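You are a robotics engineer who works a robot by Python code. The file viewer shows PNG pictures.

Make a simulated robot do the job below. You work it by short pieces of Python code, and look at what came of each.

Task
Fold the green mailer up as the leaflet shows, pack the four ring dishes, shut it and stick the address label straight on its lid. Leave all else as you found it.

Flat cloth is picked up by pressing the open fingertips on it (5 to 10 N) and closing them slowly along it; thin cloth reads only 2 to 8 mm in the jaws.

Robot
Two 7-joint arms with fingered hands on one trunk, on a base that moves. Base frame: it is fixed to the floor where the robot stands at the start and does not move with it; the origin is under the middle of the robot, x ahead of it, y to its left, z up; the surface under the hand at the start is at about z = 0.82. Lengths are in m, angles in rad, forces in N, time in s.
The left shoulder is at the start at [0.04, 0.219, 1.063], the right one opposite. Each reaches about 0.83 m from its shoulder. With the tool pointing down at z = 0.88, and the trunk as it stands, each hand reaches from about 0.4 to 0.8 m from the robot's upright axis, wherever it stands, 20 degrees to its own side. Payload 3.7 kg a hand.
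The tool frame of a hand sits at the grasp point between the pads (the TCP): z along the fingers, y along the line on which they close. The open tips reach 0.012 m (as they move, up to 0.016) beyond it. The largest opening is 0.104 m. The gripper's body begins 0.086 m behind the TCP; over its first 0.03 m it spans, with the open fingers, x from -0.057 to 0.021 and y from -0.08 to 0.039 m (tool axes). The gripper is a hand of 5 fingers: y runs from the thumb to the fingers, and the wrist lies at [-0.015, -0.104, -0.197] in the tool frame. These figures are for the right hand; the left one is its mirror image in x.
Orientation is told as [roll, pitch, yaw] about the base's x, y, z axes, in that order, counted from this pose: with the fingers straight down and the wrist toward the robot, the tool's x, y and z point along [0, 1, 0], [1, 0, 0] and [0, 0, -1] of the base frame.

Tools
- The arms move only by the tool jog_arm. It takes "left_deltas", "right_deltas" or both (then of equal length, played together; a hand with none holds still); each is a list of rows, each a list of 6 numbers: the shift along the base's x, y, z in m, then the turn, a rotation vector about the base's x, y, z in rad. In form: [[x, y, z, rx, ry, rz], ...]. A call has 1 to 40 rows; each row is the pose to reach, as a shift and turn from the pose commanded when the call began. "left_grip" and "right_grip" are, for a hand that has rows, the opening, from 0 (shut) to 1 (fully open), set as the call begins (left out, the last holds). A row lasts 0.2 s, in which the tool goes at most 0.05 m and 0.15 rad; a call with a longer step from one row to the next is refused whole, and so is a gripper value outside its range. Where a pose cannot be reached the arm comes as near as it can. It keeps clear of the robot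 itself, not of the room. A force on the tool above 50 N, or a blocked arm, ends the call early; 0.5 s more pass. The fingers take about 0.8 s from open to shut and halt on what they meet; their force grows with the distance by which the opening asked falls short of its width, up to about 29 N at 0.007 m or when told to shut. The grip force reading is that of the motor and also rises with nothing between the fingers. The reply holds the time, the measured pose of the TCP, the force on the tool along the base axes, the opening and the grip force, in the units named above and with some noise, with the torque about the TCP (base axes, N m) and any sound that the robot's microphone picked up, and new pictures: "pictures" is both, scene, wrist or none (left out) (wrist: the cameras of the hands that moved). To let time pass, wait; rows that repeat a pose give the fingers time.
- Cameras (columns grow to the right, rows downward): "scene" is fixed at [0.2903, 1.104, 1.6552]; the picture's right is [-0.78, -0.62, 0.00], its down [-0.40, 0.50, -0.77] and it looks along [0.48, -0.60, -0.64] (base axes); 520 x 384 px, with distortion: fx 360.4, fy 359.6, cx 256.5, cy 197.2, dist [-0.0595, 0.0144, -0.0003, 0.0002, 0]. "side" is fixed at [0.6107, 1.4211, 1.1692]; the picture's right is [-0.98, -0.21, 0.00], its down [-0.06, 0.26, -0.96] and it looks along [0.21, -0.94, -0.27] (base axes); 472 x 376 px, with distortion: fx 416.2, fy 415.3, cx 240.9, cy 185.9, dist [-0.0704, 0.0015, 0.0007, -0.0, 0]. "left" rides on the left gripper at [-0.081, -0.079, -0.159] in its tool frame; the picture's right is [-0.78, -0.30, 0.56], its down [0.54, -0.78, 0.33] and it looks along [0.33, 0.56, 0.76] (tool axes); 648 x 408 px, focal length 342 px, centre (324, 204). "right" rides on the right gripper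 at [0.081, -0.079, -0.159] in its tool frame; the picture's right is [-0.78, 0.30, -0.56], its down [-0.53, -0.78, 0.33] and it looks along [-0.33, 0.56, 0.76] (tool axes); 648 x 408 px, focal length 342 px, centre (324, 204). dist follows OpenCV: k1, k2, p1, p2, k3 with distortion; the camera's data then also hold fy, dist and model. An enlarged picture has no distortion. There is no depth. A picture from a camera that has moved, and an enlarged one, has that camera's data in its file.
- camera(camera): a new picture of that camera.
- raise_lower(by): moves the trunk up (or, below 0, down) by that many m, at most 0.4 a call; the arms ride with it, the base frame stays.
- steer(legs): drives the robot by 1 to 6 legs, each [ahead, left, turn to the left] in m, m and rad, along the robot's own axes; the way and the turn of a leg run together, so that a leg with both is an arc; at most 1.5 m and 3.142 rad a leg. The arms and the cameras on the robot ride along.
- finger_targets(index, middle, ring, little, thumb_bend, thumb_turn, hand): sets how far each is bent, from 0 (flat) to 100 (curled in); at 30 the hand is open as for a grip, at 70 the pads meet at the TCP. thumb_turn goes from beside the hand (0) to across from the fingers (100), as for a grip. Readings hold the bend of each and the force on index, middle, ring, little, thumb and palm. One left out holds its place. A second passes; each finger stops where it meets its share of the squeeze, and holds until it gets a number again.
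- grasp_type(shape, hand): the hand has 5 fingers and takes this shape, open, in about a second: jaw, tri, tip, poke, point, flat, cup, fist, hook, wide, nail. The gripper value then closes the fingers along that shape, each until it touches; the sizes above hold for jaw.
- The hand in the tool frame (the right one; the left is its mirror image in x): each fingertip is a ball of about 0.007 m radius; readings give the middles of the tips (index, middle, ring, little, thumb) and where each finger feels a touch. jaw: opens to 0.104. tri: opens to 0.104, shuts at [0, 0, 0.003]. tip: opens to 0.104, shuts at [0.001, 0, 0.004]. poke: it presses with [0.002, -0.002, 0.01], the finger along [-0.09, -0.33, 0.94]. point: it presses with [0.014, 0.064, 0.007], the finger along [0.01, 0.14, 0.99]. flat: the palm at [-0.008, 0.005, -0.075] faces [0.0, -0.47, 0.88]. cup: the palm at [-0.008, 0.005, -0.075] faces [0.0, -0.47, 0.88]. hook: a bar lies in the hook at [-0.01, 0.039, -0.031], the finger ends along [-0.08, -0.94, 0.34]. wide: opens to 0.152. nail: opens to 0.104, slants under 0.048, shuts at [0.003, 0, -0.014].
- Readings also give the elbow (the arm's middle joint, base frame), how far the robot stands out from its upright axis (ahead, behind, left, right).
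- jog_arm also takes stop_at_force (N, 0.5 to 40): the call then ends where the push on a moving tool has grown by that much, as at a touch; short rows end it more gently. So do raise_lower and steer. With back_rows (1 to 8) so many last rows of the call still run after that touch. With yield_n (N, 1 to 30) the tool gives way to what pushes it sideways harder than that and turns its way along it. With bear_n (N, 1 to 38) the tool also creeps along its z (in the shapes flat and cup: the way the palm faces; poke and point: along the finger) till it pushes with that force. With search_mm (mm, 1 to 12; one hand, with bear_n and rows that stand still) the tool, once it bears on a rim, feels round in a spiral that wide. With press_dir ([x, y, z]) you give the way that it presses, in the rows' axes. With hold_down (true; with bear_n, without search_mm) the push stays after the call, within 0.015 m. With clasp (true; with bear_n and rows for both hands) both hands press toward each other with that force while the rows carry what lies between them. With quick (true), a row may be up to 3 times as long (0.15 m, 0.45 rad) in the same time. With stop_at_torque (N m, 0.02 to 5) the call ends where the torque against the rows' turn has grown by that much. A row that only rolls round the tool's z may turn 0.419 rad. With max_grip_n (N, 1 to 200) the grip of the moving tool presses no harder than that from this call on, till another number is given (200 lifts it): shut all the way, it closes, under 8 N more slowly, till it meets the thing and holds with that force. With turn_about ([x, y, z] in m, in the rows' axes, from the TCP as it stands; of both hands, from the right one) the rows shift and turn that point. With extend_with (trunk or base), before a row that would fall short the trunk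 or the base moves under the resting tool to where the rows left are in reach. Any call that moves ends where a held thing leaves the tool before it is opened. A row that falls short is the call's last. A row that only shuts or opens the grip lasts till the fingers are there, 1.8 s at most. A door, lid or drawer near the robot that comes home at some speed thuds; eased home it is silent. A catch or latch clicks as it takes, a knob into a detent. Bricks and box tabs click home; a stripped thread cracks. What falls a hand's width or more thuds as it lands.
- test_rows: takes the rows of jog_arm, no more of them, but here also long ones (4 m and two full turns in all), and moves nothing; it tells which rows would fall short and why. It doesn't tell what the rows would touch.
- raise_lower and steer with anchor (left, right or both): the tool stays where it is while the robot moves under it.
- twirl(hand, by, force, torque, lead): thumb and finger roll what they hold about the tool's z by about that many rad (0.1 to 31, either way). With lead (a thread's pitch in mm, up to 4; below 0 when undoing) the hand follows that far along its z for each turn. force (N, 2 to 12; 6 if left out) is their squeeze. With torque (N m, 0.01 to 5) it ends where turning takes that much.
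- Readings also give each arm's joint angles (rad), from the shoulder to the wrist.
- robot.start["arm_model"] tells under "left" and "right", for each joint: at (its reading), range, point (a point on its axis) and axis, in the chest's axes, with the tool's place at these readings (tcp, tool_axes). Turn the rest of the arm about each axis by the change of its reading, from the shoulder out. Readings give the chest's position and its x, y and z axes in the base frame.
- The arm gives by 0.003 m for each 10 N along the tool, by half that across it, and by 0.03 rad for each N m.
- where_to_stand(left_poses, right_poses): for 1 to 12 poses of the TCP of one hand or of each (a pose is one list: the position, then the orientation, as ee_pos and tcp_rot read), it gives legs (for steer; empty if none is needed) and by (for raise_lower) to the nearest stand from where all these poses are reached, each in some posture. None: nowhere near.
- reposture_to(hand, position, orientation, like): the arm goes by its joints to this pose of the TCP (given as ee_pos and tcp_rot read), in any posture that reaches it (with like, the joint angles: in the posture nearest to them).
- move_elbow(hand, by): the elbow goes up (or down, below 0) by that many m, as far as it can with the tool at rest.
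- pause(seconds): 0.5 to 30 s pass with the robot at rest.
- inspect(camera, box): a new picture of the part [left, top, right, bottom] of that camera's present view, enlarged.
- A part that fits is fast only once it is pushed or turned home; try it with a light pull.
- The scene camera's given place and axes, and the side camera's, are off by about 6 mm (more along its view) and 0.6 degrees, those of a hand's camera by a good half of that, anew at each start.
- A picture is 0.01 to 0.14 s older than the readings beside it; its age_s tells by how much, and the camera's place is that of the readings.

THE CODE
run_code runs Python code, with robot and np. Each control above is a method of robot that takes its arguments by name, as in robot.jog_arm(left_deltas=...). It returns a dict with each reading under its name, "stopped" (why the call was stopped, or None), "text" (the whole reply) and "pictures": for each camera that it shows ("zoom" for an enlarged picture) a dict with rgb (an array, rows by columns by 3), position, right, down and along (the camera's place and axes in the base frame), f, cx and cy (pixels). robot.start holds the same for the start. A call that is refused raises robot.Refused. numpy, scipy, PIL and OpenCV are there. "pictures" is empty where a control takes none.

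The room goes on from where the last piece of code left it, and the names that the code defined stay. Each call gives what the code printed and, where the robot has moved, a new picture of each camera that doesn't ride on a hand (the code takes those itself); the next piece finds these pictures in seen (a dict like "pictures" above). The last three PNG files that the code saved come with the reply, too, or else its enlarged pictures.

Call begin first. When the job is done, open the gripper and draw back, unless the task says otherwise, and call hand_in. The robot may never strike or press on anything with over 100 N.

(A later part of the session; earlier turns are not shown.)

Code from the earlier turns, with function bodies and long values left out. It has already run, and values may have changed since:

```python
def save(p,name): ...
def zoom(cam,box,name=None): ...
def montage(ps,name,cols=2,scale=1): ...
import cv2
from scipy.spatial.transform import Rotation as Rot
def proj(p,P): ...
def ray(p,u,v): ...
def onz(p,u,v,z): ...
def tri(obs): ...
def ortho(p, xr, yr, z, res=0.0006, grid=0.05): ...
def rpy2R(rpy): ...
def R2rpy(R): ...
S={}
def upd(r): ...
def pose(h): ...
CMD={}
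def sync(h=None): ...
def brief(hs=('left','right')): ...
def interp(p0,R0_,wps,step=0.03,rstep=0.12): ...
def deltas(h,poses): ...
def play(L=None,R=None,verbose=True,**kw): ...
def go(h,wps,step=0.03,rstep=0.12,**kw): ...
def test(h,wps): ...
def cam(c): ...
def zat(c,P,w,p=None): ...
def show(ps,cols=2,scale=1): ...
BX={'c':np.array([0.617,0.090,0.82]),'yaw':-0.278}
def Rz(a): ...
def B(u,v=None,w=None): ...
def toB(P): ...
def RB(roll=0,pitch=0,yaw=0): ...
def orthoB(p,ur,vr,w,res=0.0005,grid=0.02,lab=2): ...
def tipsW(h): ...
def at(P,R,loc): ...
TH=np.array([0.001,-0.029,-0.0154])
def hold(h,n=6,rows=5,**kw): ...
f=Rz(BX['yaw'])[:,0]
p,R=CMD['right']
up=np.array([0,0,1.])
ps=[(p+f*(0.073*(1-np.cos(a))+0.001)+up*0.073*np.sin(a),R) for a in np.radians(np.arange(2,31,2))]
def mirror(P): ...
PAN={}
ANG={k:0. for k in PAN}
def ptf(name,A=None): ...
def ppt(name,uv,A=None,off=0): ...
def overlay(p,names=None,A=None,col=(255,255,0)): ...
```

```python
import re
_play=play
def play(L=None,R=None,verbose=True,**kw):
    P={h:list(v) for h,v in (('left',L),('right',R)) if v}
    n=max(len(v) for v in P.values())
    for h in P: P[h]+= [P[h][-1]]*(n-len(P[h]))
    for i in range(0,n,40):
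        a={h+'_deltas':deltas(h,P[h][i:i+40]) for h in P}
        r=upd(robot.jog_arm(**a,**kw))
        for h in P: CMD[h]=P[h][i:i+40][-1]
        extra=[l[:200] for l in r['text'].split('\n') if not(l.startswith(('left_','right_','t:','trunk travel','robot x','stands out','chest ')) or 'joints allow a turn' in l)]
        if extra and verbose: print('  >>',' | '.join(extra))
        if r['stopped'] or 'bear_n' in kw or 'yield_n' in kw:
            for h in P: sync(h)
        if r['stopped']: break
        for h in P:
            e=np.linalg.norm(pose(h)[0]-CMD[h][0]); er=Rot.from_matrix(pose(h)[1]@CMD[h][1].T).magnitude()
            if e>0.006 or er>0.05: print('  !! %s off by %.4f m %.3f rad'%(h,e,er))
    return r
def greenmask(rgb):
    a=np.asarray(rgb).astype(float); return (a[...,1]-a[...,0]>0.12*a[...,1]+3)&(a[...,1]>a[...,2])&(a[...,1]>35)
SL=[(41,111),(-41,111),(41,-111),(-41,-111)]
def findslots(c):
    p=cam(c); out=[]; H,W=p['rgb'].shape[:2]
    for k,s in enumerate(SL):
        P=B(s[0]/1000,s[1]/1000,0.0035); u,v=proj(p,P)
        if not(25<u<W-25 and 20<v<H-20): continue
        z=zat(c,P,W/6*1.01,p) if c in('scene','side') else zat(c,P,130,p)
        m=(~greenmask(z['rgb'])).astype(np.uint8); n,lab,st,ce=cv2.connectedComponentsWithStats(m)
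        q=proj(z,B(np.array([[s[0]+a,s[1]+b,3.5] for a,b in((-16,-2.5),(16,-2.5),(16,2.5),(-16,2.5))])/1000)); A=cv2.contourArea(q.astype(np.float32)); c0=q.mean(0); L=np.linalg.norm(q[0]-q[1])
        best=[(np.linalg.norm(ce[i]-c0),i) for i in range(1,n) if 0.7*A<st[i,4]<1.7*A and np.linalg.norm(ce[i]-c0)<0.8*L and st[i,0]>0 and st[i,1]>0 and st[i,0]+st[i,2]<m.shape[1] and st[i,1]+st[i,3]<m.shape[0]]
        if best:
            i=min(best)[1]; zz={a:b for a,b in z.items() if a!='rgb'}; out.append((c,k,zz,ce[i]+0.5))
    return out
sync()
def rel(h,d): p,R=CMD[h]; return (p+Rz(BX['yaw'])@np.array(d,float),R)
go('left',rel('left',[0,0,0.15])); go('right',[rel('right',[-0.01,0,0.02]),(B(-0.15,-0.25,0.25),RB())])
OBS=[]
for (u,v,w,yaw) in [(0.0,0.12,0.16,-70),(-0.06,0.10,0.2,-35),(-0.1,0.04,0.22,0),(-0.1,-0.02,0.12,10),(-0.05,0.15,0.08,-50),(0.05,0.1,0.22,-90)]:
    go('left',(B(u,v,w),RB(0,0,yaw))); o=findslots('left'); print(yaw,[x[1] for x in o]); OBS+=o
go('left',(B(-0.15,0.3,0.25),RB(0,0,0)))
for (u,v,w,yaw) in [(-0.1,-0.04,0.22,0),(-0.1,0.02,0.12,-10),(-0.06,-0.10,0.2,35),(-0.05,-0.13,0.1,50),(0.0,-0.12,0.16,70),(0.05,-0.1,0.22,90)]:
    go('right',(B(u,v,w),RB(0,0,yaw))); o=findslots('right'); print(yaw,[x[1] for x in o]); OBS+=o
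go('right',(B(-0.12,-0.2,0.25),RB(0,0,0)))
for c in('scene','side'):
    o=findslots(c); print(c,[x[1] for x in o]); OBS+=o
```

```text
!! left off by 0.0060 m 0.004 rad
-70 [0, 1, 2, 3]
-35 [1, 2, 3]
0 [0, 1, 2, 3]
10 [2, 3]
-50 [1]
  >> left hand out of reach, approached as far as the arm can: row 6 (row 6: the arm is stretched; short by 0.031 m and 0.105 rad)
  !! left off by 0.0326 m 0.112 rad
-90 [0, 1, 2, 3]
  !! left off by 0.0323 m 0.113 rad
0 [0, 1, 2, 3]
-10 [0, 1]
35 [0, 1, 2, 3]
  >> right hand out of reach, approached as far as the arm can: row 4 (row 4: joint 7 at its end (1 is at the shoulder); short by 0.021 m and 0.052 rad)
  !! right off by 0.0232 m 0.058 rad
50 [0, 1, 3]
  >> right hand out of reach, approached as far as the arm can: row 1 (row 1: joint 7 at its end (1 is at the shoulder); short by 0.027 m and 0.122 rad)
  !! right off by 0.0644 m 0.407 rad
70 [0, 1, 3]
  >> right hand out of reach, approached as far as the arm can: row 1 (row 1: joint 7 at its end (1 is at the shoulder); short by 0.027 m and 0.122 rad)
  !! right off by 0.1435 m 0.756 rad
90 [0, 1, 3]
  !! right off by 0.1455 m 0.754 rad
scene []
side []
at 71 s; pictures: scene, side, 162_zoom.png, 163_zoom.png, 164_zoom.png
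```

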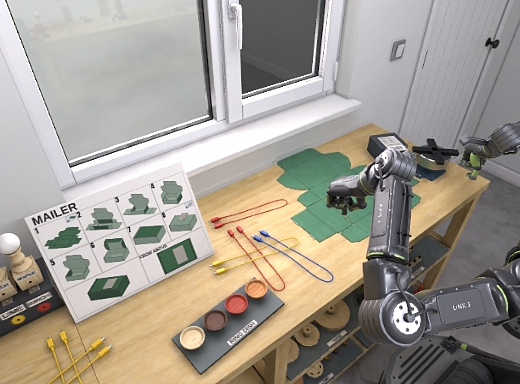

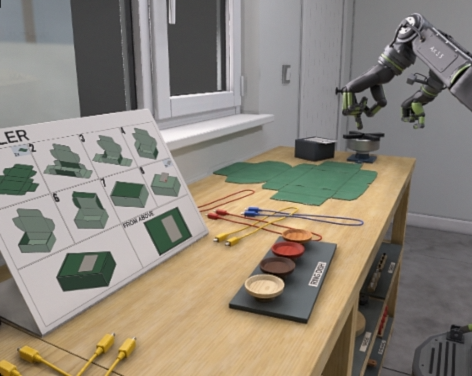

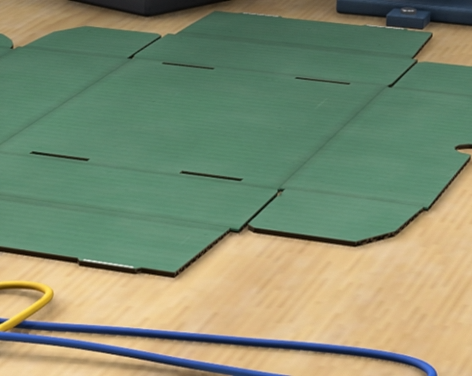

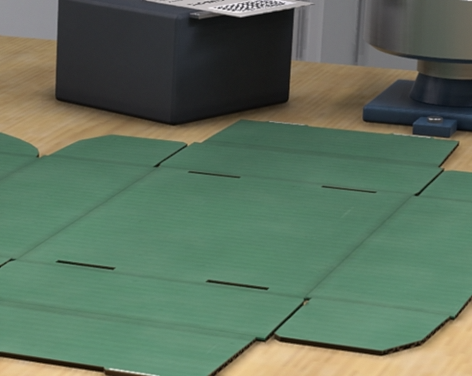

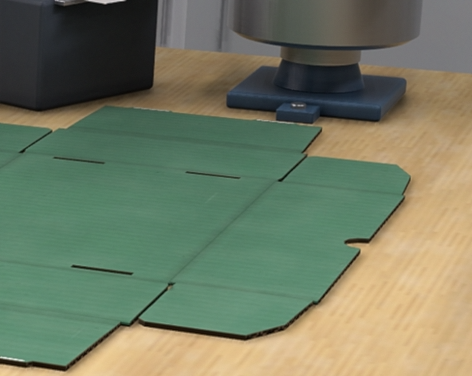

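```python
class Halt(Exception): pass
def play(L=None,R=None,verbose=True,okstop=False,**kw):
    P={h:list(v) for h,v in (('left',L),('right',R)) if v}
    n=max(len(v) for v in P.values())
    for h in P: P[h]+= [P[h][-1]]*(n-len(P[h]))
    for i in range(0,n,40):
        a={h+'_deltas':deltas(h,P[h][i:i+40]) for h in P}
        r=upd(robot.jog_arm(**a,**kw))
        for h in P: CMD[h]=P[h][i:i+40][-1]
        extra=[l[:230] for l in r['text'].split('\n') if not(l.startswith(('left_','right_','t:','trunk travel','robot x','stands out','chest ')) or 'joints allow a turn' in l)]
        if extra and verbose: print('  >>',' | '.join(extra))
        short='out of reach' in r['text'] or 'short by' in r['text']
        if r['stopped'] or short or 'bear_n' in kw or 'yield_n' in kw:
            err={h:np.linalg.norm(pose(h)[0]-CMD[h][0]) for h in P}
            for h in P: sync(h)
            if short and max(err.values())>0.006: raise Halt('fell short %s'%err)
        if r['stopped']:
            if not okstop: brief(); raise Halt(str(r['stopped']))
            break
        for h in P:
            e=np.linalg.norm(pose(h)[0]-CMD[h][0]); er=Rot.from_matrix(pose(h)[1]@CMD[h][1].T).magnitude()
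            if e>0.006 or er>0.05: print('  !! %s off by %.4f m %.3f rad'%(h,e,er))
    return r
sync(); brief()
AM=robot.start['arm_model']
def chest(): return np.array(S['chest position']),np.array(S['chest axes']).T
def fk(h,q,ch=None,full=False):
    m=AM[h]; R=np.eye(3); t=np.zeros(3); pts=[];axs=[]
    for i in range(7):
        a=np.array(m['axis'][i]); a=a/np.linalg.norm(a); p=np.array(m['point'][i])
        pts.append(R@p+t); axs.append(R@a)
        Ri=Rot.from_rotvec(a*(q[i]-m['at'][i])).as_matrix(); t=t+R@(p-Ri@p); R=R@Ri
    c,C=ch or chest()
    pos=c+C@(R@np.array(m['tcp'])+t); Rt=C@R@np.array(m['tool_axes']).T
    if full: return pos,Rt,c+np.array(pts)@C.T,np.array(axs)@C.T
    return pos,Rt
for h in('left','right'):
    p,R=fk(h,S[h+'_joint angles']); print(h,S[h+'_joint angles'],p-pose(h)[0],Rot.from_matrix(R@pose(h)[1].T).magnitude())
from scipy.optimize import least_squares
CAL={c:np.zeros(6) for c in('left','right','scene','side')}
def corr(p,x):
    M=np.array([p['right'],p['down'],p['along']],float).T
    M2=M@Rot.from_rotvec(x[3:]).as_matrix(); q=dict(p)
    q['position']=np.asarray(p['position'])+M@x[:3]; q['right'],q['down'],q['along']=M2.T; return q
O=[o for o in OBS if o[0] in('left','right')]
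def res(x):
    cal={'left':x[:6],'right':x[6:12]}; out=[]
    for c,k,p,uv in O:
        P=np.array([x[12],x[13],0.8235])+Rz(x[14])@np.array([np.sign(SL[k][0])*x[15],np.sign(SL[k][1])*x[16],0])
        q=corr(p,cal[c]); d=np.linalg.norm(P-q['position'])
        out+=list((proj(q,P)-uv)/q['f']*d/0.001)
    pri=np.tile([0.003]*3+[0.006]*3,2)
    return np.r_[out,x[:12]/pri]
s=least_squares(res,np.r_[np.zeros(12),0.617,0.09,-0.278,0.041,0.111],loss='soft_l1'); print(s.x); print(np.round(s.fun[:-12].reshape(-1,2),1).T)
```

```text
left pos [0.5406 0.4352 1.0438] rpy [-0.001  0.008 -0.165] F [0.4, 0.0, 0.6] w 0.0 ff [0.0, 0.1, 0.0, 0.1, 0.0, 0.0]
right pos [ 0.3417 -0.0667  0.9694] rpy [-0.004 -0.005 -1.032] F [-0.7, -0.3, -1.0] w 0.0233 ff [0.1, 0.0, 0.1, 0.1, 0.0, 0.0]
left [1.854, 1.25, -1.232, 2.026, 1.429, -1.66, 0.831] [-0.002   0.0021  0.0003] 0.0038279850280426653
right [2.138, 0.827, -1.728, 2.339, -1.639, 1.897, -0.979] [-0.0012  0.0019  0.0019] 0.001944187909193854
[-0.0025 -0.0011  0.0041  0.0029 -0.0005  0.0007 -0.0008  0.0021 -0.0008  0.0005 -0.0039  0.0024  0.62    0.0913 -0.2682  0.0404  0.1116]
[[ 0.7  0.5  0.6  0.4  0.3  0.7  0.4 -0.3 -0.1 -0.   0.1 -0.8 -0.8  0.1 -0.7 -0.7 -0.3 -0.3  0.5  0.5  0.3  0.3  0.1  0.  -0.6 -0.9 -0.3 -0.5 -0.  -0.1  0.1
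   0.   0.1  0.2 -0.  -0.1  0.1]
 [ 0.1 -0.1  0.1  0.1  0.1  0.3  0.2 -0.3 -0.2 -1.  -1.1  0.3  0.2 -0.2  0.2  0.3  0.1  0.2 -0.1 -0.3  0.  -0.1  0.1  0.3 -0.6 -0.6  0.1  0.1  0.1  0.   0.1
   0.3  0.1  0.2  0.2  0.   0.1]]
at 71 s; pictures: none, as the robot has not moved
```

```python
CAL['left']=s.x[:6].copy(); CAL['right']=s.x[6:12].copy(); BX['c']=np.array([s.x[12],s.x[13],0.8205]); BX['yaw']=s.x[14]
def cam(c): return corr(robot.camera(camera=c)['pictures'][c],CAL[c])
def zoom(c,box,name=None): return corr(robot.inspect(camera=c,box=box)['pictures']['zoom'],CAL[c])
def zat(c,P,w,p=None):
    if p is None: p=corr(robot.start['pictures'][c],CAL[c]) if c in('scene','side') else cam(c)
    u,v=proj(p,P); H,W=p['rgb'].shape[:2]; h=w*H/W
    u=np.clip(u,w/2,W-w/2); v=np.clip(v,h/2,H-h/2)
    return zoom(c,[int(round(u-w/2)),int(round(v-h/2)),int(round(u+w/2)),int(round(v+h/2))])
def ik(h,p,R,q0,ch=None,wq=0.01):
    lo,hi=np.array(AM[h]['range']).T; lo=lo+0.02; hi=hi-0.02; q0=np.clip(q0,lo+1e-3,hi-1e-3)
    def f(q):
        pp,RR=fk(h,q,ch); return np.r_[(pp-p)*10,Rot.from_matrix(RR@R.T).as_rotvec()*2,wq*(q-q0)]
    s=least_squares(f,q0,bounds=(lo,hi)); return s.x,np.linalg.norm(s.fun[:3])/10,np.linalg.norm(s.fun[3:6])/2
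go('right',[rel('right',[0,0,0.1]),(B(-0.17,-0.27,0.3),RB())])
go('left',(B(-0.17,0.27,0.3),RB()))
print(S['left_joint angles'],S['right_joint angles'])
q,e,er=ik('right',*CMD['right'],np.array(S['left_joint angles'])); print(q,e,er)
r=upd(robot.reposture_to(hand='right',position=list(map(float,CMD['right'][0])),orientation=list(map(float,R2rpy(CMD['right'][1]))),like=list(map(float,q))))
sync(); brief(); print(S['right_joint angles'],r['stopped'])
go('left',(B(-0.3,0.33,0.3),RB()))
zs=zat('scene',B(0,0,0),110); zd=zat('side',B(0,0,0),110)
show([overlay(zs,['base']),overlay(zd,['base'])],scale=1.5)
```

```text
[1.983, 1.056, -1.143, 1.883, 1.529, -1.81, 0.789] [2.443, 1.023, -1.717, 1.897, -1.442, 1.583, -2.267]
[ 1.9912  1.0003 -1.1538  1.8991  1.526  -1.8261  0.8726] 4.138277174488355e-07 2.8338046779453843e-06
left pos [0.528  0.3952 1.1185] rpy [ 0.    -0.004 -0.271] F [0.2, -0.7, 0.1] w 0.0 ff [0.1, 0.0, 0.1, 0.0, 0.0, 0.1]
right pos [ 0.3848 -0.1243  1.1199] rpy [ 0.001  0.002 -0.266] F [-0.3, 0.2, 0.2] w 0.0233 ff [0.0, 0.0, 0.0, 0.1, 0.0, 0.0]
[1.965, 0.995, -1.117, 1.906, 1.52, -1.845, 0.874] None
at 82 s; pictures: scene, side, v007.png
```

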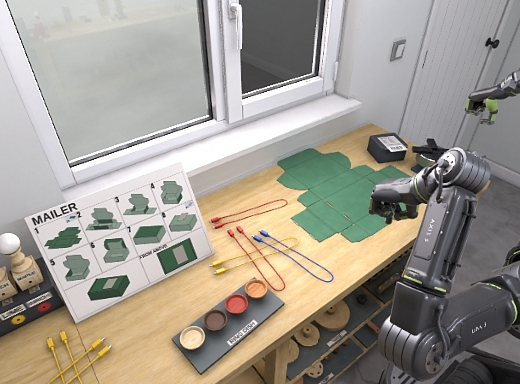

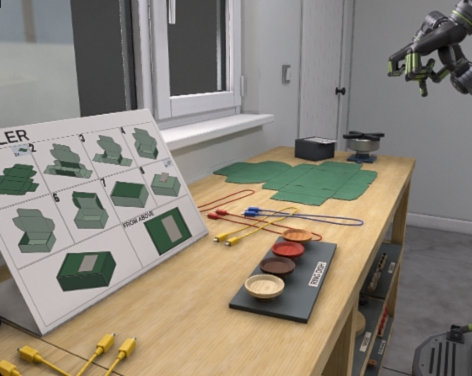

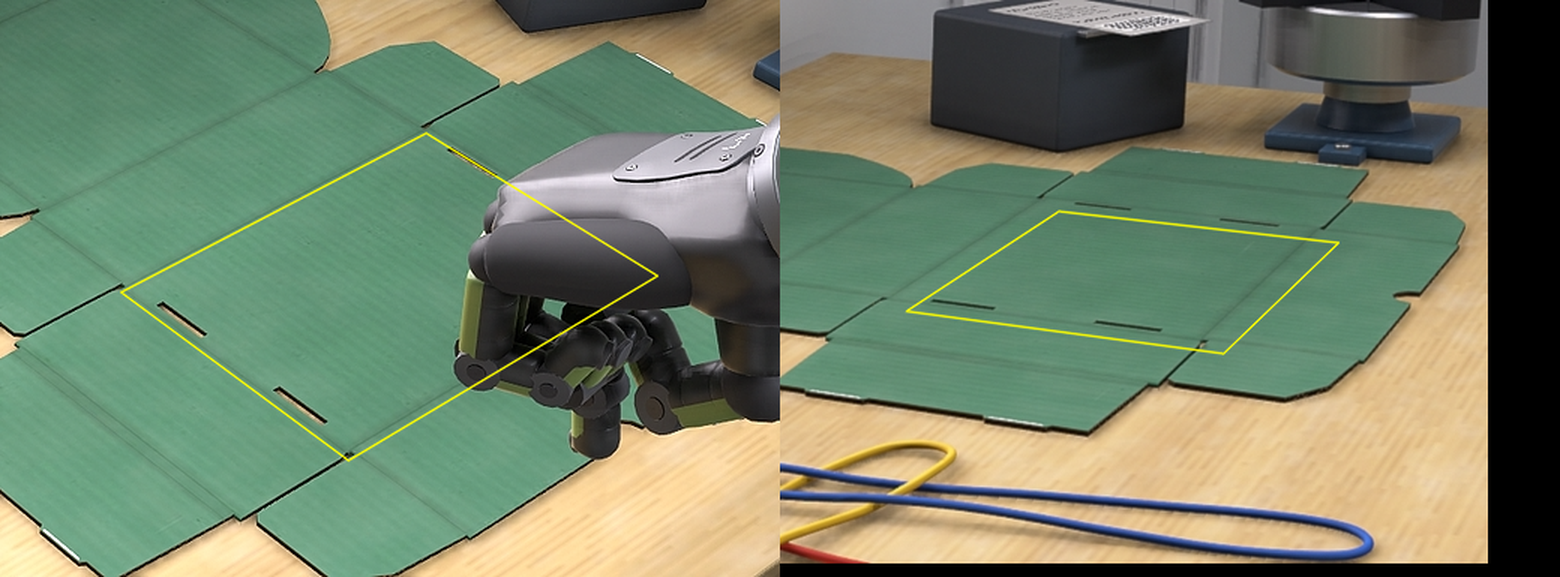

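```python
def slotP(k): return B(np.sign(SL[k][0])*0.0404,np.sign(SL[k][1])*0.1116,0.003)
for c,z,ob in (('scene',zs,[(0,182,320),(1,301,405),(2,473,164)]),('side',zd,[(0,183,304),(1,349,326),(2,323,206),(3,469,222)])):
    f_=lambda x: np.r_[np.concatenate([(proj(corr(z,x),slotP(k))-np.array([u,v])/1.5)/1.0 for k,u,v in ob]),x/np.array([.004,.004,.008,.007,.007,.007])]
    s2=least_squares(f_,np.zeros(6)); print(c,s2.x,np.round(s2.fun,1)); CAL[c]=s2.x
upd(robot.grasp_type(shape='jaw',hand='left'))
RL=RB(0,0,-80)
print(test('left',[(B(0.04,0.035,0.1),RL),(B(0.04,0.035,0.012),RL)]))
print(test('right',[at(B(-0.17,-0.03,0.1),RB(),TH),at(B(-0.17,-0.03,0.008),RB(),TH),at(B(-0.1,-0.03,0.07),RB(),TH)]))
```

```text
scene [-0.0005  0.0017 -0.0028 -0.0013 -0.0011 -0.    ] [ 0.3 -0.4 -0.2  0.9 -0.1 -0.4 -0.1  0.4 -0.3 -0.2 -0.2 -0. ]
side [ 0.0039  0.      0.0038 -0.0055  0.0042  0.0008] [ 0.9 -0.2  0.  -0.2 -0.5  0.1 -0.4  0.4  1.   0.   0.5 -0.8  0.6  0.1]
every row is in reach
left fingertips at the last pose, as now bent (base frame): [[0.657, 0.057, 0.831], [0.674, 0.055, 0.83], [0.69, 0.054, 0.834], [0.706, 0.054, 0.853], [0.674, 0.175, 0.832]]
every row is in reach
right fingertips at the last pose, as now bent (base frame): [[0.533, 0.089, 0.926], [0.537, 0.073, 0.923], [0.53, 0.058, 0.931], [0.526, 0.048, 0.937], [0.515, 0.089, 0.891]]
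at 84 s; pictures: scene, side
```

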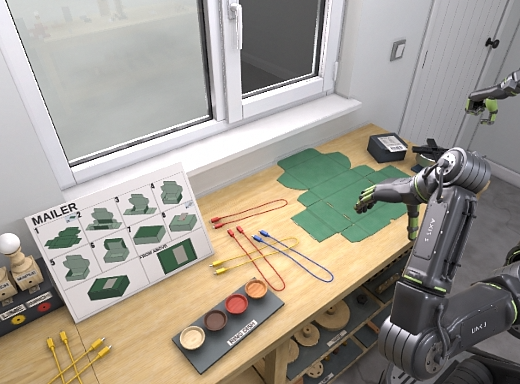

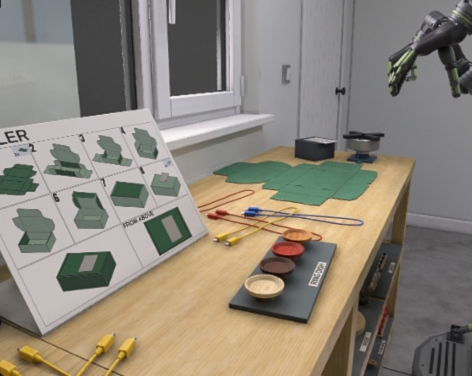

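```python
def touch(h,n=3,depth=0.03,step=0.003):
    r=go(h,rel(h,[0,0,-depth]),step=step,stop_at_force=n,okstop=True,verbose=False)
    if not r['stopped']: print('no touch')
    return r
RL=RB(0,-1,-80)
go('left',[(B(0.0,0.1,0.2),RL),(B(0.04,0.035,0.1),RL),(B(0.04,0.035,0.025),RL)])
touch('left'); hold('left',12)
go('right',[at(B(-0.17,-0.03,0.2),RB(),TH),at(B(-0.17,-0.03,0.02),RB(),TH)])
touch('right',2); brief(); print(toB(tipsW('right')[4]))
r=go('right',rel('right',[0.025,0,0]),step=0.002,stop_at_force=3,okstop=True)
brief(); print(toB(tipsW('right')[4]),S.get('right_touch'))
show([zat('side',tipsW('right')[4],80),zat('right',tipsW('right')[4],200)])
```

```text
left pos [0.6689 0.1142 0.8327] rpy [ 0.006 -0.028 -1.667] F [-0.8, 3.0, 10.5] w 0.0931 ff [0.0, 9.1, 0.0, 0.0, 2.8, 0.0]
left pos [0.6692 0.114  0.8331] rpy [ 0.004 -0.028 -1.669] F [-0.5, 3.0, 11.3] w 0.0925 ff [0.0, 7.0, 0.0, 0.0, 4.8, 0.0]
right pos [0.4766 0.0992 0.8134] rpy [-0.001  0.002 -0.264] F [0.7, 0.0, 0.5] w 0.023 ff [0.1, 0.0, 0.0, 0.0, 0.2, 0.0]
[-0.1694 -0.0294  0.0084]
  >> stopped in row 12 (right hand): the force on the tool changed by as much as was asked; the commanded pose now lies on the row's line, as far along as the tool got
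left pos [0.6693 0.114  0.833 ] rpy [ 0.005 -0.026 -1.667] F [0.1, 2.2, 10.7] w 0.0912 ff [0.0, 6.5, 0.0, 0.1, 5.0, 0.1]
right pos [0.4924 0.0941 0.8136] rpy [-0.001  0.    -0.264] F [-0.5, -0.1, -0.6] w 0.0235 ff [0.0, 0.0, 0.0, 0.0, 0.4, 0.1]
[-0.1528 -0.0301  0.0085] [None, None, None, None, [-0.0022, -0.0236, -0.0072]]
at 108 s; pictures: scene, side, v008.png
```

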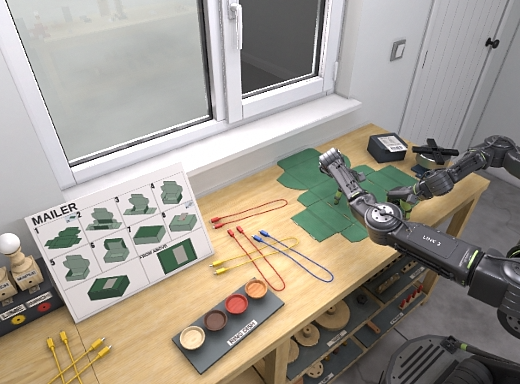

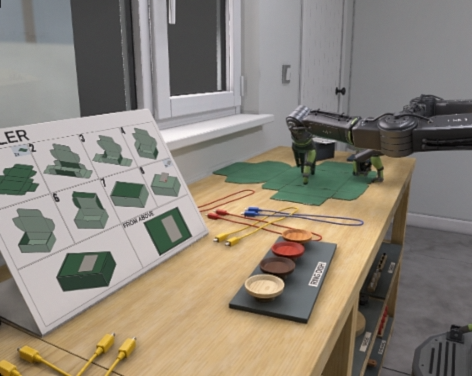

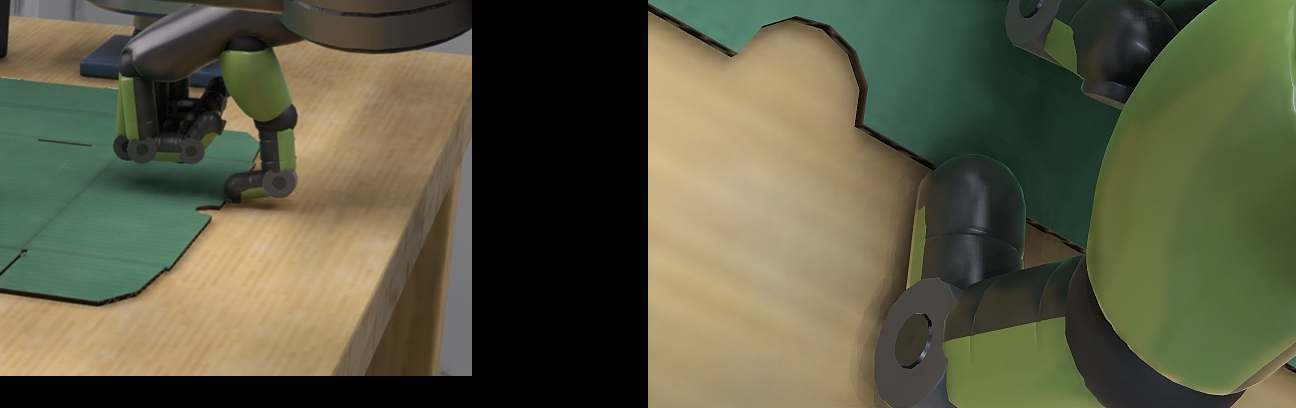

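```python
def crop(p,P,w=120,k=4):
    u,v=proj(p,P); a=np.asarray(p['rgb']).astype(np.uint8); H,W=a.shape[:2]; h=int(w*0.75)
    u=int(np.clip(u-w/2,0,W-w)); v=int(np.clip(v-h/2,0,H-h))
    return cv2.resize(a[v:v+h,u:u+w],None,fx=k,fy=k,interpolation=cv2.INTER_CUBIC)
def dirB(d): d=Rz(BX['yaw'])@np.array(d,float); return list(map(float,d/np.linalg.norm(d)))
ims=[]
def snap(h='right',i=4): P=tipsW(h)[i]; ims.append(crop(zat('side',P,79),P,130,3))
snap()
play(R=[CMD['right']]*5,bear_n=2.5,press_dir=dirB([1,0,0])); brief(['right']); print(toB(tipsW('right')[4]),S.get('right_touch')); snap()
for k in range(2):
    go('right',rel('right',[0,0,0.005]),step=0.001,bear_n=2.5,press_dir=dirB([1,0,0])); brief(['right']); print(toB(tipsW('right')[4]),S.get('right_touch')); snap()
show(ims,4)
```

```text
right pos [0.4945 0.093  0.8138] rpy [-0.001  0.    -0.264] F [-2.1, 1.0, 0.2] w 0.0242 ff [0.0, 0.0, 0.0, 0.0, 2.1, 0.0]
[-0.1523 -0.0304  0.0075] [None, None, None, None, [-0.0018, -0.0242, -0.0071]]
right pos [0.4941 0.0939 0.8182] rpy [-0.001  0.    -0.264] F [-3.2, 0.4, 0.2] w 0.0248 ff [0.0, 0.0, 0.0, 0.0, 2.8, 0.0]
[-0.1521 -0.03    0.0125] [None, None, None, None, [-0.0027, -0.0242, -0.0058]]
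right pos [0.4954 0.0945 0.8239] rpy [-0.001  0.    -0.264] F [0.1, 0.2, 0.1] w 0.0235 ff [0.0, 0.0, 0.1, 0.0, 0.0, 0.1]
[-0.1504 -0.0294  0.0185] [None, None, None, None, [-0.0027, -0.0242, -0.0058]]
at 118 s; pictures: scene, side, v009.png
```

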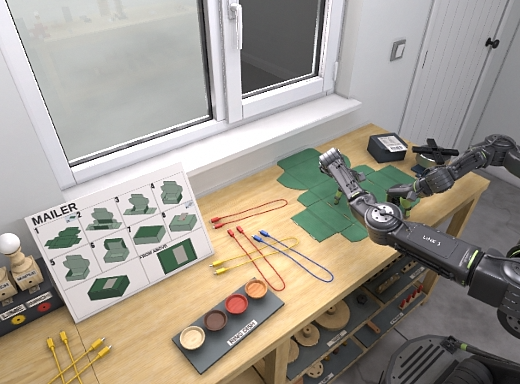

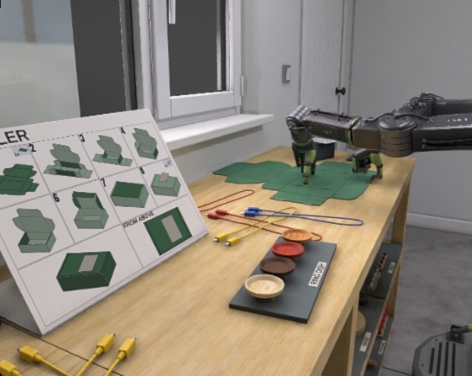

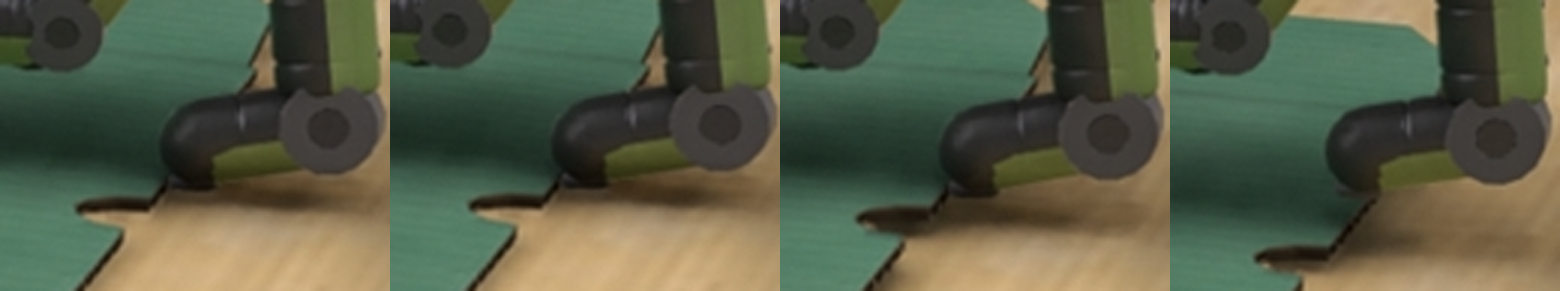

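```python
go('right',[at(B(-0.165,-0.03,0.018),RB(),TH)])
touch('right',2)
ims=[]
play(R=[CMD['right']]*5,bear_n=3); brief(['right']); print(toB(tipsW('right')[4]),S.get('right_touch')); snap()
for d in (0.008,0.003,0.002,0.002):
    go('right',rel('right',[d,0,0]),step=0.001,bear_n=3); brief(['right']); print(toB(tipsW('right')[4]),S.get('right_touch')[4],S['right_fingertips'][4]); snap()
show(ims,3)
```

```text
right pos [0.4805 0.0964 0.8138] rpy [-0.003  0.002 -0.273] F [-1.2, 0.0, 2.4] w 0.0235 ff [0.0, 0.0, 0.0, 0.0, 2.5, 0.0]
[-0.1653 -0.0312  0.0085] [None, None, None, None, [-0.0006, -0.0266, -0.0069]]
right pos [0.4872 0.0954 0.8125] rpy [-0.001  0.    -0.273] F [-1.4, 0.6, 4.6] w 0.0234 ff [0.0, 0.1, 0.0, 0.0, 4.0, 0.0]
[-0.1586 -0.0304  0.0071] [-0.001, -0.0261, -0.0074] [0.0007, -0.0294, -0.0151]
right pos [0.4901 0.094  0.8121] rpy [-0.001  0.    -0.273] F [-0.5, 0.4, 3.5] w 0.0234 ff [0.0, 0.0, 0.0, 0.1, 4.1, 0.0]
[-0.1554 -0.031   0.0067] [-0.0008, -0.0263, -0.0069] [0.0007, -0.0294, -0.0151]
right pos [0.4912 0.0936 0.8127] rpy [-0.003  0.002 -0.273] F [-2.0, 0.3, 3.3] w 0.0235 ff [0.1, 0.1, 0.0, 0.0, 3.3, 0.0]
[-0.1542 -0.031   0.0074] [-0.0001, -0.0248, -0.0084] [0.0007, -0.0294, -0.0151]
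right pos [0.4934 0.0934 0.8126] rpy [-0.001  0.002 -0.273] F [-4.3, 1.3, 4.5] w 0.0242 ff [0.0, 0.0, 0.0, 0.0, 7.7, 0.1]
[-0.152  -0.0307  0.0073] [-0.0009, -0.024, -0.0081] [0.0007, -0.0294, -0.0151]
at 135 s; pictures: scene, side, v010.png
```

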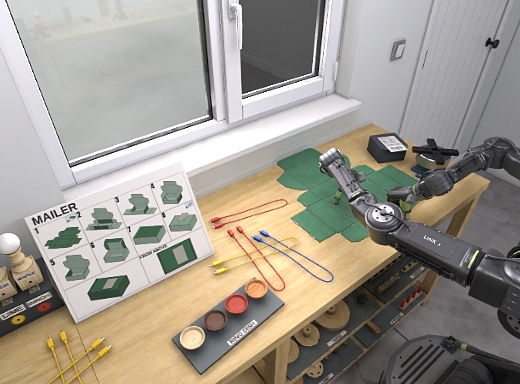

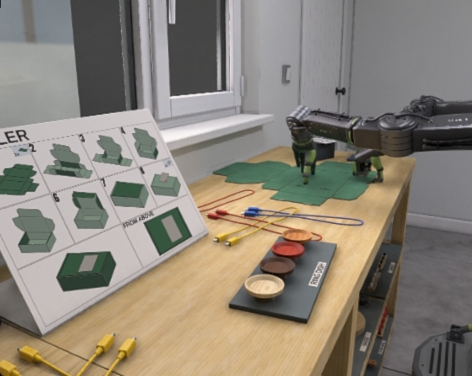

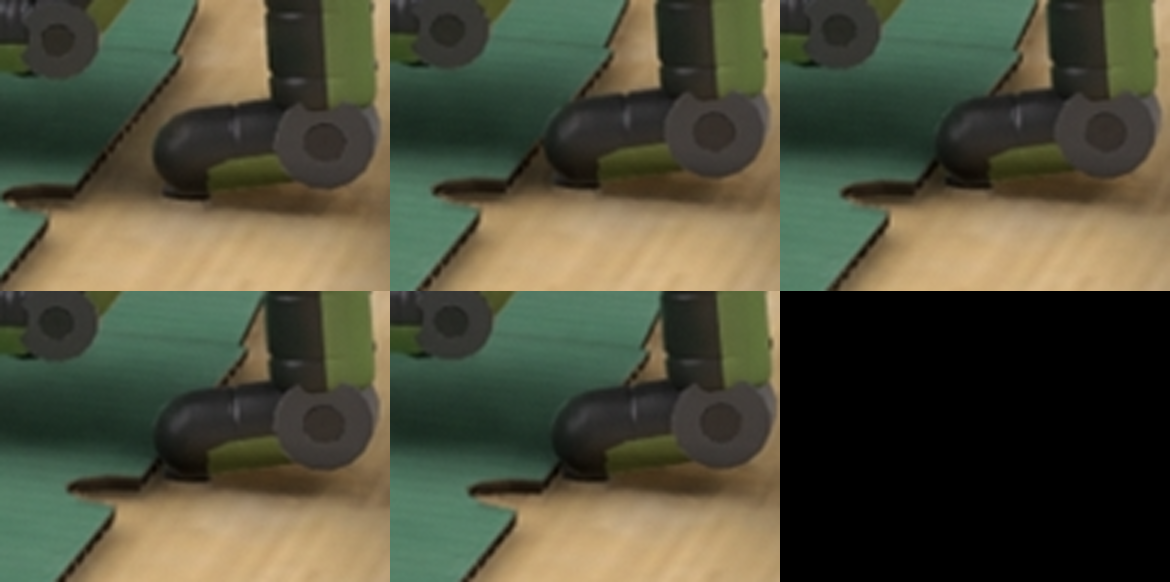

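```python
ims=[]
for k in range(3):
    go('right',rel('right',[0.0005,0,0.005]),step=0.001,bear_n=5,press_dir=dirB([1,0,0])); brief(['right']); print(toB(tipsW('right')[4]),S.get('right_touch')[4]); snap()
    if np.linalg.norm(S['right_contact_force'])<1.5: break
brief(['left'])
show(ims,3)
```

```text
right pos [0.4933 0.0932 0.8144] rpy [-0.005  0.    -0.271] F [-4.9, -0.1, -0.7] w 0.0251 ff [0.0, 0.0, 0.1, 0.1, 5.6, 0.0]
[-0.1523 -0.0303  0.0086] [0.0002, -0.0251, -0.0084]
right pos [0.4941 0.0925 0.8212] rpy [-0.005  0.    -0.271] F [-4.1, 1.4, -1.7] w 0.0253 ff [0.0, 0.1, 0.0, 0.0, 6.2, 0.0]
[-0.1513 -0.0308  0.0154] [0.0019, -0.0254, -0.0074]
right pos [0.4957 0.0929 0.8253] rpy [-0.005  0.002 -0.271] F [-4.2, 0.7, -1.6] w 0.0256 ff [0.1, 0.0, 0.1, 0.1, 7.2, 0.1]
[-0.1508 -0.0306  0.0193] [0.0028, -0.026, -0.0073]
left pos [0.6691 0.1137 0.8336] rpy [ 0.006 -0.029 -1.664] F [2.9, 1.2, 12.7] w 0.0912 ff [0.0, 6.4, 0.1, 0.1, 5.8, 0.0]
at 145 s; pictures: scene, side, v011.png
```

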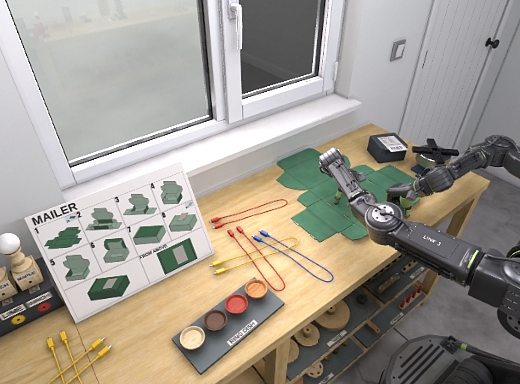

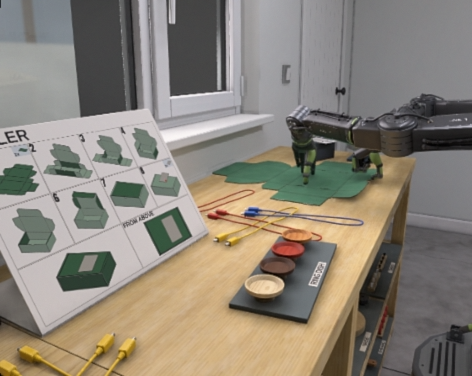

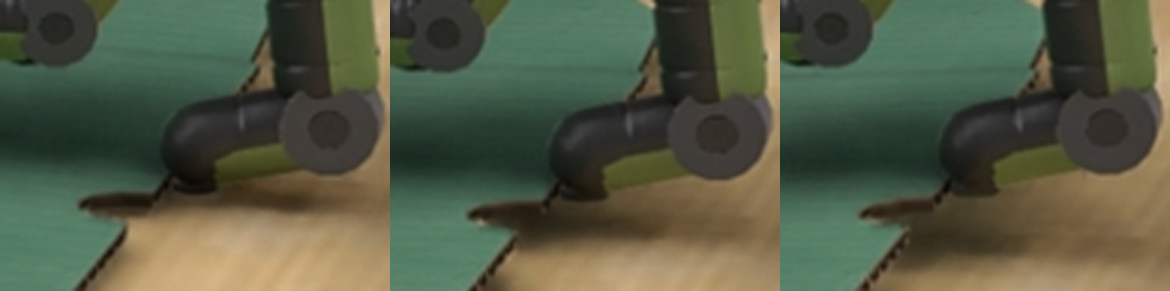

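```python
ims=[]
def arcstep(h,a0,a1,r=0.073,inward=(1,0,0),n=5,step=0.0015):
    e=np.array(inward,float); a0,a1=np.radians([a0,a1]); am=(a0+a1)/2
    d=e*r*(np.cos(a0)-np.cos(a1))+np.array([0,0,r*(np.sin(a1)-np.sin(a0))])
    return go(h,rel(h,d),step=step,bear_n=n,press_dir=dirB(e*np.cos(am)-np.array([0,0,np.sin(am)])))
for a in (9,18,27,36):
    arcstep('right',a,a+9); brief(['right']); print(toB(tipsW('right')[4]),S.get('right_touch')[4]); snap()
    if np.linalg.norm(S['right_contact_force'])<1.5: break
brief(['left'])
show(ims,4)
```

```text
right pos [0.4996 0.0911 0.8351] rpy [-0.004  0.003 -0.268] F [-5.9, 0.8, -1.8] w 0.0259 ff [0.0, 0.1, 0.1, 0.1, 8.5, 0.0]
[-0.1469 -0.0322  0.0276] [0.0022, -0.0261, -0.0065]
right pos [0.5044 0.0899 0.8452] rpy [-0.002  0.003 -0.27 ] F [-5.2, 0.2, -2.1] w 0.0266 ff [0.0, 0.0, 0.0, 0.0, 9.4, 0.0]
[-0.142  -0.032   0.0377] [-0.0002, -0.0262, -0.0076]
right pos [0.5103 0.0874 0.856 ] rpy [-0.002  0.003 -0.27 ] F [-6.9, -1.1, -1.5] w 0.0266 ff [0.0, 0.1, 0.0, 0.0, 8.3, 0.0]
[-0.1356 -0.0329  0.0485] [-0.0018, -0.0258, -0.0059]
right pos [0.5187 0.0848 0.8647] rpy [-0.002  0.003 -0.27 ] F [-5.8, 0.1, -0.2] w 0.026 ff [0.0, 0.0, 0.0, 0.1, 8.3, 0.1]
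[-0.1268 -0.0332  0.0572] [-0.0022, -0.0258, -0.0068]
left pos [0.6697 0.1133 0.832 ] rpy [ 0.009 -0.028 -1.663] F [2.7, -0.6, 11.2] w 0.0915 ff [0.0, 6.0, 0.0, 0.0, 5.4, 0.0]
at 159 s; pictures: scene, side, v012.png
```

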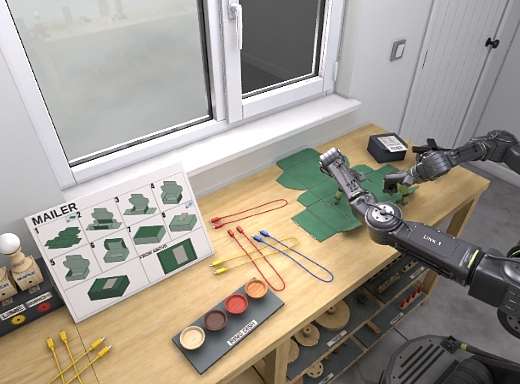

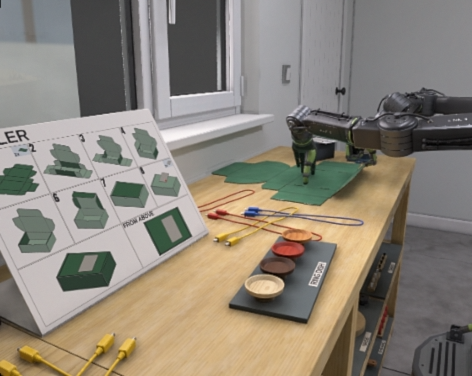

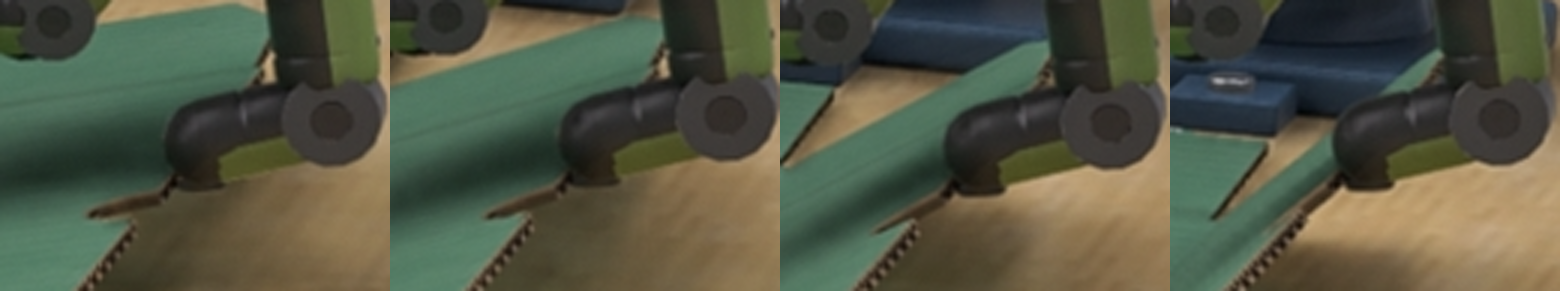

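```python
go('right',[rel('right',[-0.02,0,-0.012]),rel('right',[-0.05,0,-0.015])],step=0.004)
brief()
def fitang(name,obs,uv,off=0,lo=-20,hi=200):
    best=None
    for a in np.arange(lo,hi,0.5):
        A=dict(ANG);A[name]=a; P=B(ppt(name,uv,A,off)); e=sum(np.linalg.norm(proj(p,P)-[u,v]) for p,u,v in obs)
        if best is None or e<best[0]: best=(e,a)
    return best
zd=zat('side',B(-0.11,0.05,0.02),100); pr=cam('right')
ANG['front']=20
show([overlay(zd,['front','feL','base']),overlay(pr,['front','feL','base'])],scale=1.3)
```

```text
left pos [0.6698 0.1133 0.8318] rpy [ 0.009 -0.023 -1.665] F [2.5, 0.1, 10.9] w 0.0912 ff [0.0, 6.5, 0.0, 0.1, 5.0, 0.0]
right pos [0.4718 0.0991 0.8515] rpy [-0.001  0.    -0.272] F [-0.2, -1.3, -0.4] w 0.0238 ff [0.0, 0.0, 0.1, 0.1, 0.1, 0.0]
at 166 s; pictures: scene, side, v013.png
```

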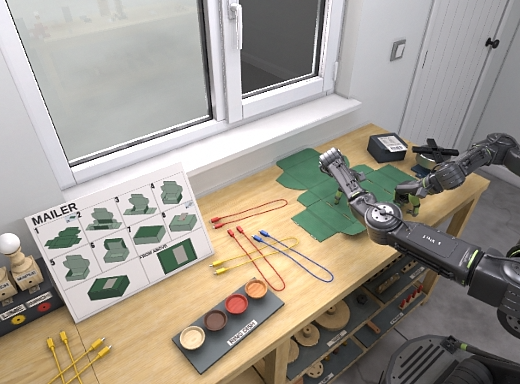

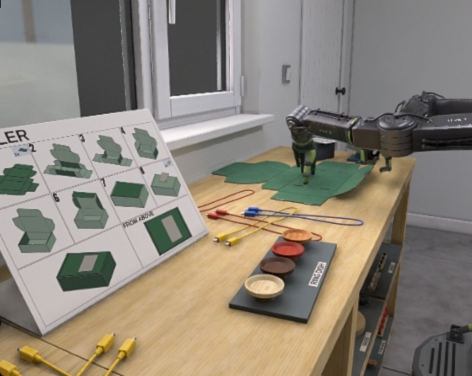

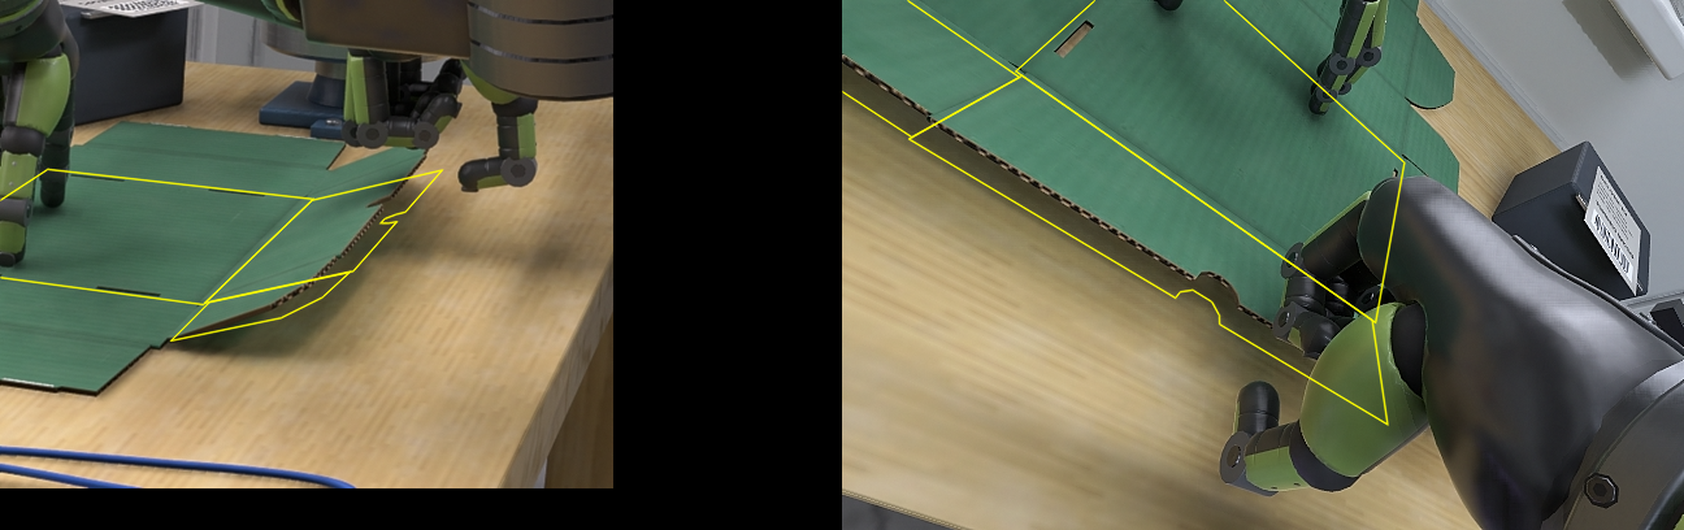

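```python
BX['c']=B(0.002,0,0)
def pp(name,uv,a,off=-10,**k): 
    A=dict(ANG); A[name]=a; A.update(k); return B(ppt(name,uv,A,off))
TH=np.array([0.001,-0.0294,-0.0151])
uv=(-77.5-58,-60)
go('right',[at(B(-0.175,-0.06,0.016),RB(),TH)],step=0.01)
print(toB(pp('front',uv,22)))
go('right',[at(pp('front',uv,22),RB(),TH)],step=0.006)
for rng in (range(25,61,3),range(63,91,3),range(93,109,3)):
    play(R=[at(pp('front',uv,a),RB(),TH) for a in rng]); brief()
ANG['front']=108
zd=zat('side',B(-0.08,0.05,0.03),100); pr=cam('right')
show([overlay(zd,['front','feL','base']),overlay(pr,['front','feL','base'])],scale=1.3)
```

```text
[-0.135 -0.06   0.016]
left pos [0.6677 0.1124 0.8326] rpy [ 0.006 -0.02  -1.665] F [2.4, -1.8, 13.3] w 0.0913 ff [0.0, 4.3, 0.0, 0.0, 8.6, 0.0]
right pos [0.5215 0.0555 0.8534] rpy [ 0.001 -0.005 -0.272] F [-3.0, -0.3, -2.1] w 0.025 ff [0.1, 0.1, 0.0, 0.2, 3.9, 0.2]
left pos [0.668  0.1122 0.8326] rpy [ 0.008 -0.02  -1.664] F [2.8, -2.7, 12.3] w 0.0915 ff [0.0, 4.8, 0.1, 0.0, 6.7, 0.0]
right pos [0.5503 0.0473 0.8659] rpy [ 0.001 -0.005 -0.27 ] F [-4.0, 0.9, -1.6] w 0.0252 ff [0.1, 0.0, 0.0, 0.0, 4.3, 0.1]
left pos [0.67   0.1131 0.8332] rpy [ 0.006 -0.025 -1.664] F [2.2, -0.4, 12.0] w 0.0913 ff [0.0, 6.3, 0.0, 0.0, 5.7, 0.1]
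right pos [0.569  0.0429 0.8681] rpy [ 0.001 -0.005 -0.269] F [-4.8, 0.7, -2.1] w 0.0253 ff [0.1, 0.1, 0.0, 0.0, 3.8, 0.0]
at 181 s; pictures: scene, side, v014.png
```

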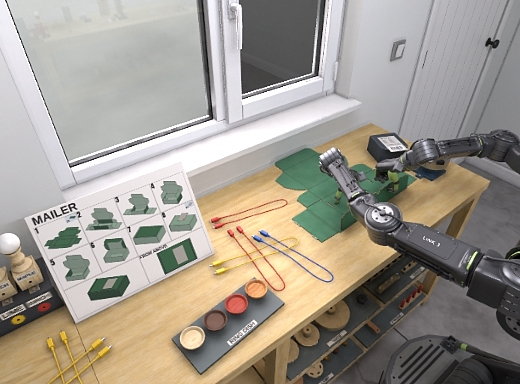

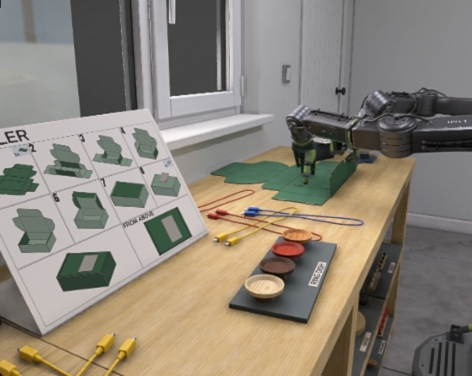

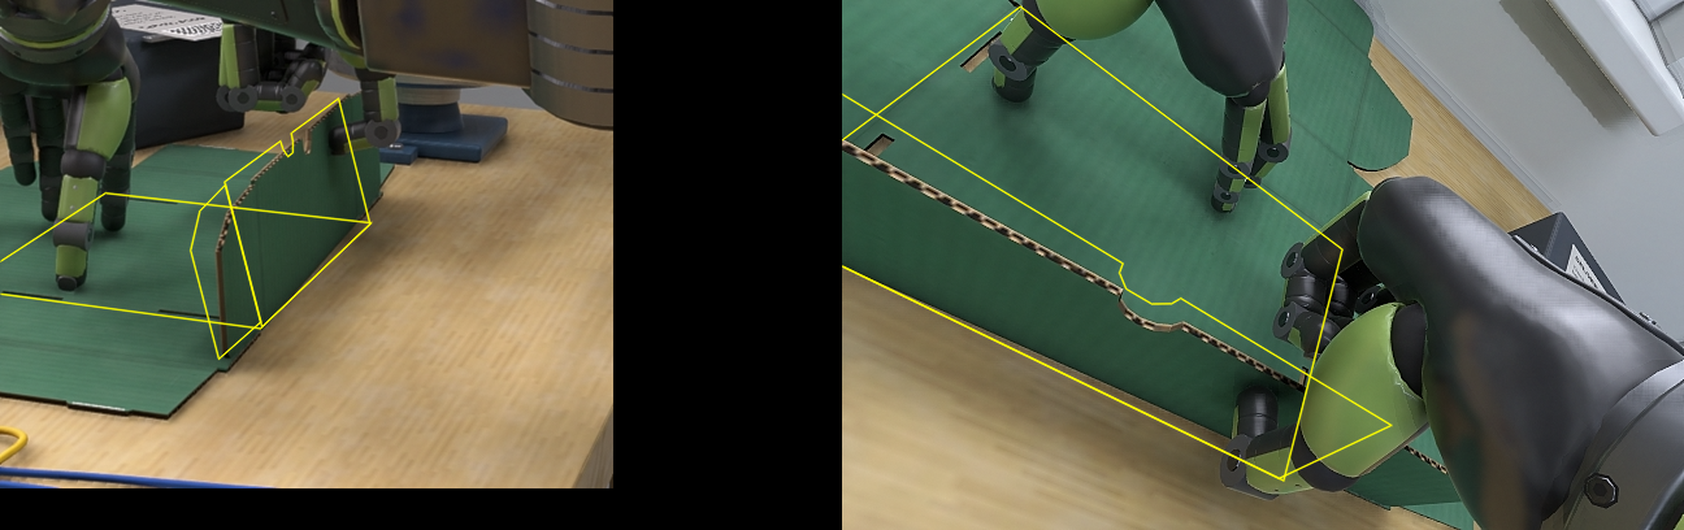

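```python
play(R=[at(pp('front',uv,a),RB(),TH) for a in (111,114,117,120,122,122,122)]); brief()
ANG['front']=110
zd=zat('side',B(-0.08,0.05,0.03),100); i1=overlay(zd,['front','feL','base'])
play(R=[at(pp('front',uv,a),RB(),TH) for a in range(118,74,-4)]); brief()
ANG['front']=90
zd=zat('side',B(-0.08,0.05,0.03),100); pr=cam('right')
show([i1,overlay(zd,['front','feL','base']),overlay(pr,['front','feL','base']),overlay(cam('left'))],scale=1.2)
```

```text
left pos [0.6701 0.1136 0.8332] rpy [ 0.008 -0.026 -1.664] F [2.6, -1.6, 10.9] w 0.0912 ff [0.0, 5.2, 0.1, 0.0, 6.2, 0.0]
right pos [0.5832 0.0391 0.8651] rpy [ 0.003 -0.005 -0.271] F [-4.8, 0.7, 0.7] w 0.0249 ff [0.1, 0.1, 0.0, 0.0, 3.8, 0.1]
left pos [0.6693 0.1137 0.833 ] rpy [ 0.005 -0.025 -1.662] F [1.2, 0.0, 12.4] w 0.0904 ff [0.1, 5.3, 0.0, 0.1, 6.1, 0.0]
right pos [0.537  0.0503 0.8643] rpy [ 0.001 -0.004 -0.271] F [0.7, -0.9, -0.4] w 0.0237 ff [0.1, 0.0, 0.0, 0.0, 0.1, 0.1]
at 191 s; pictures: scene, side, v015.png
```

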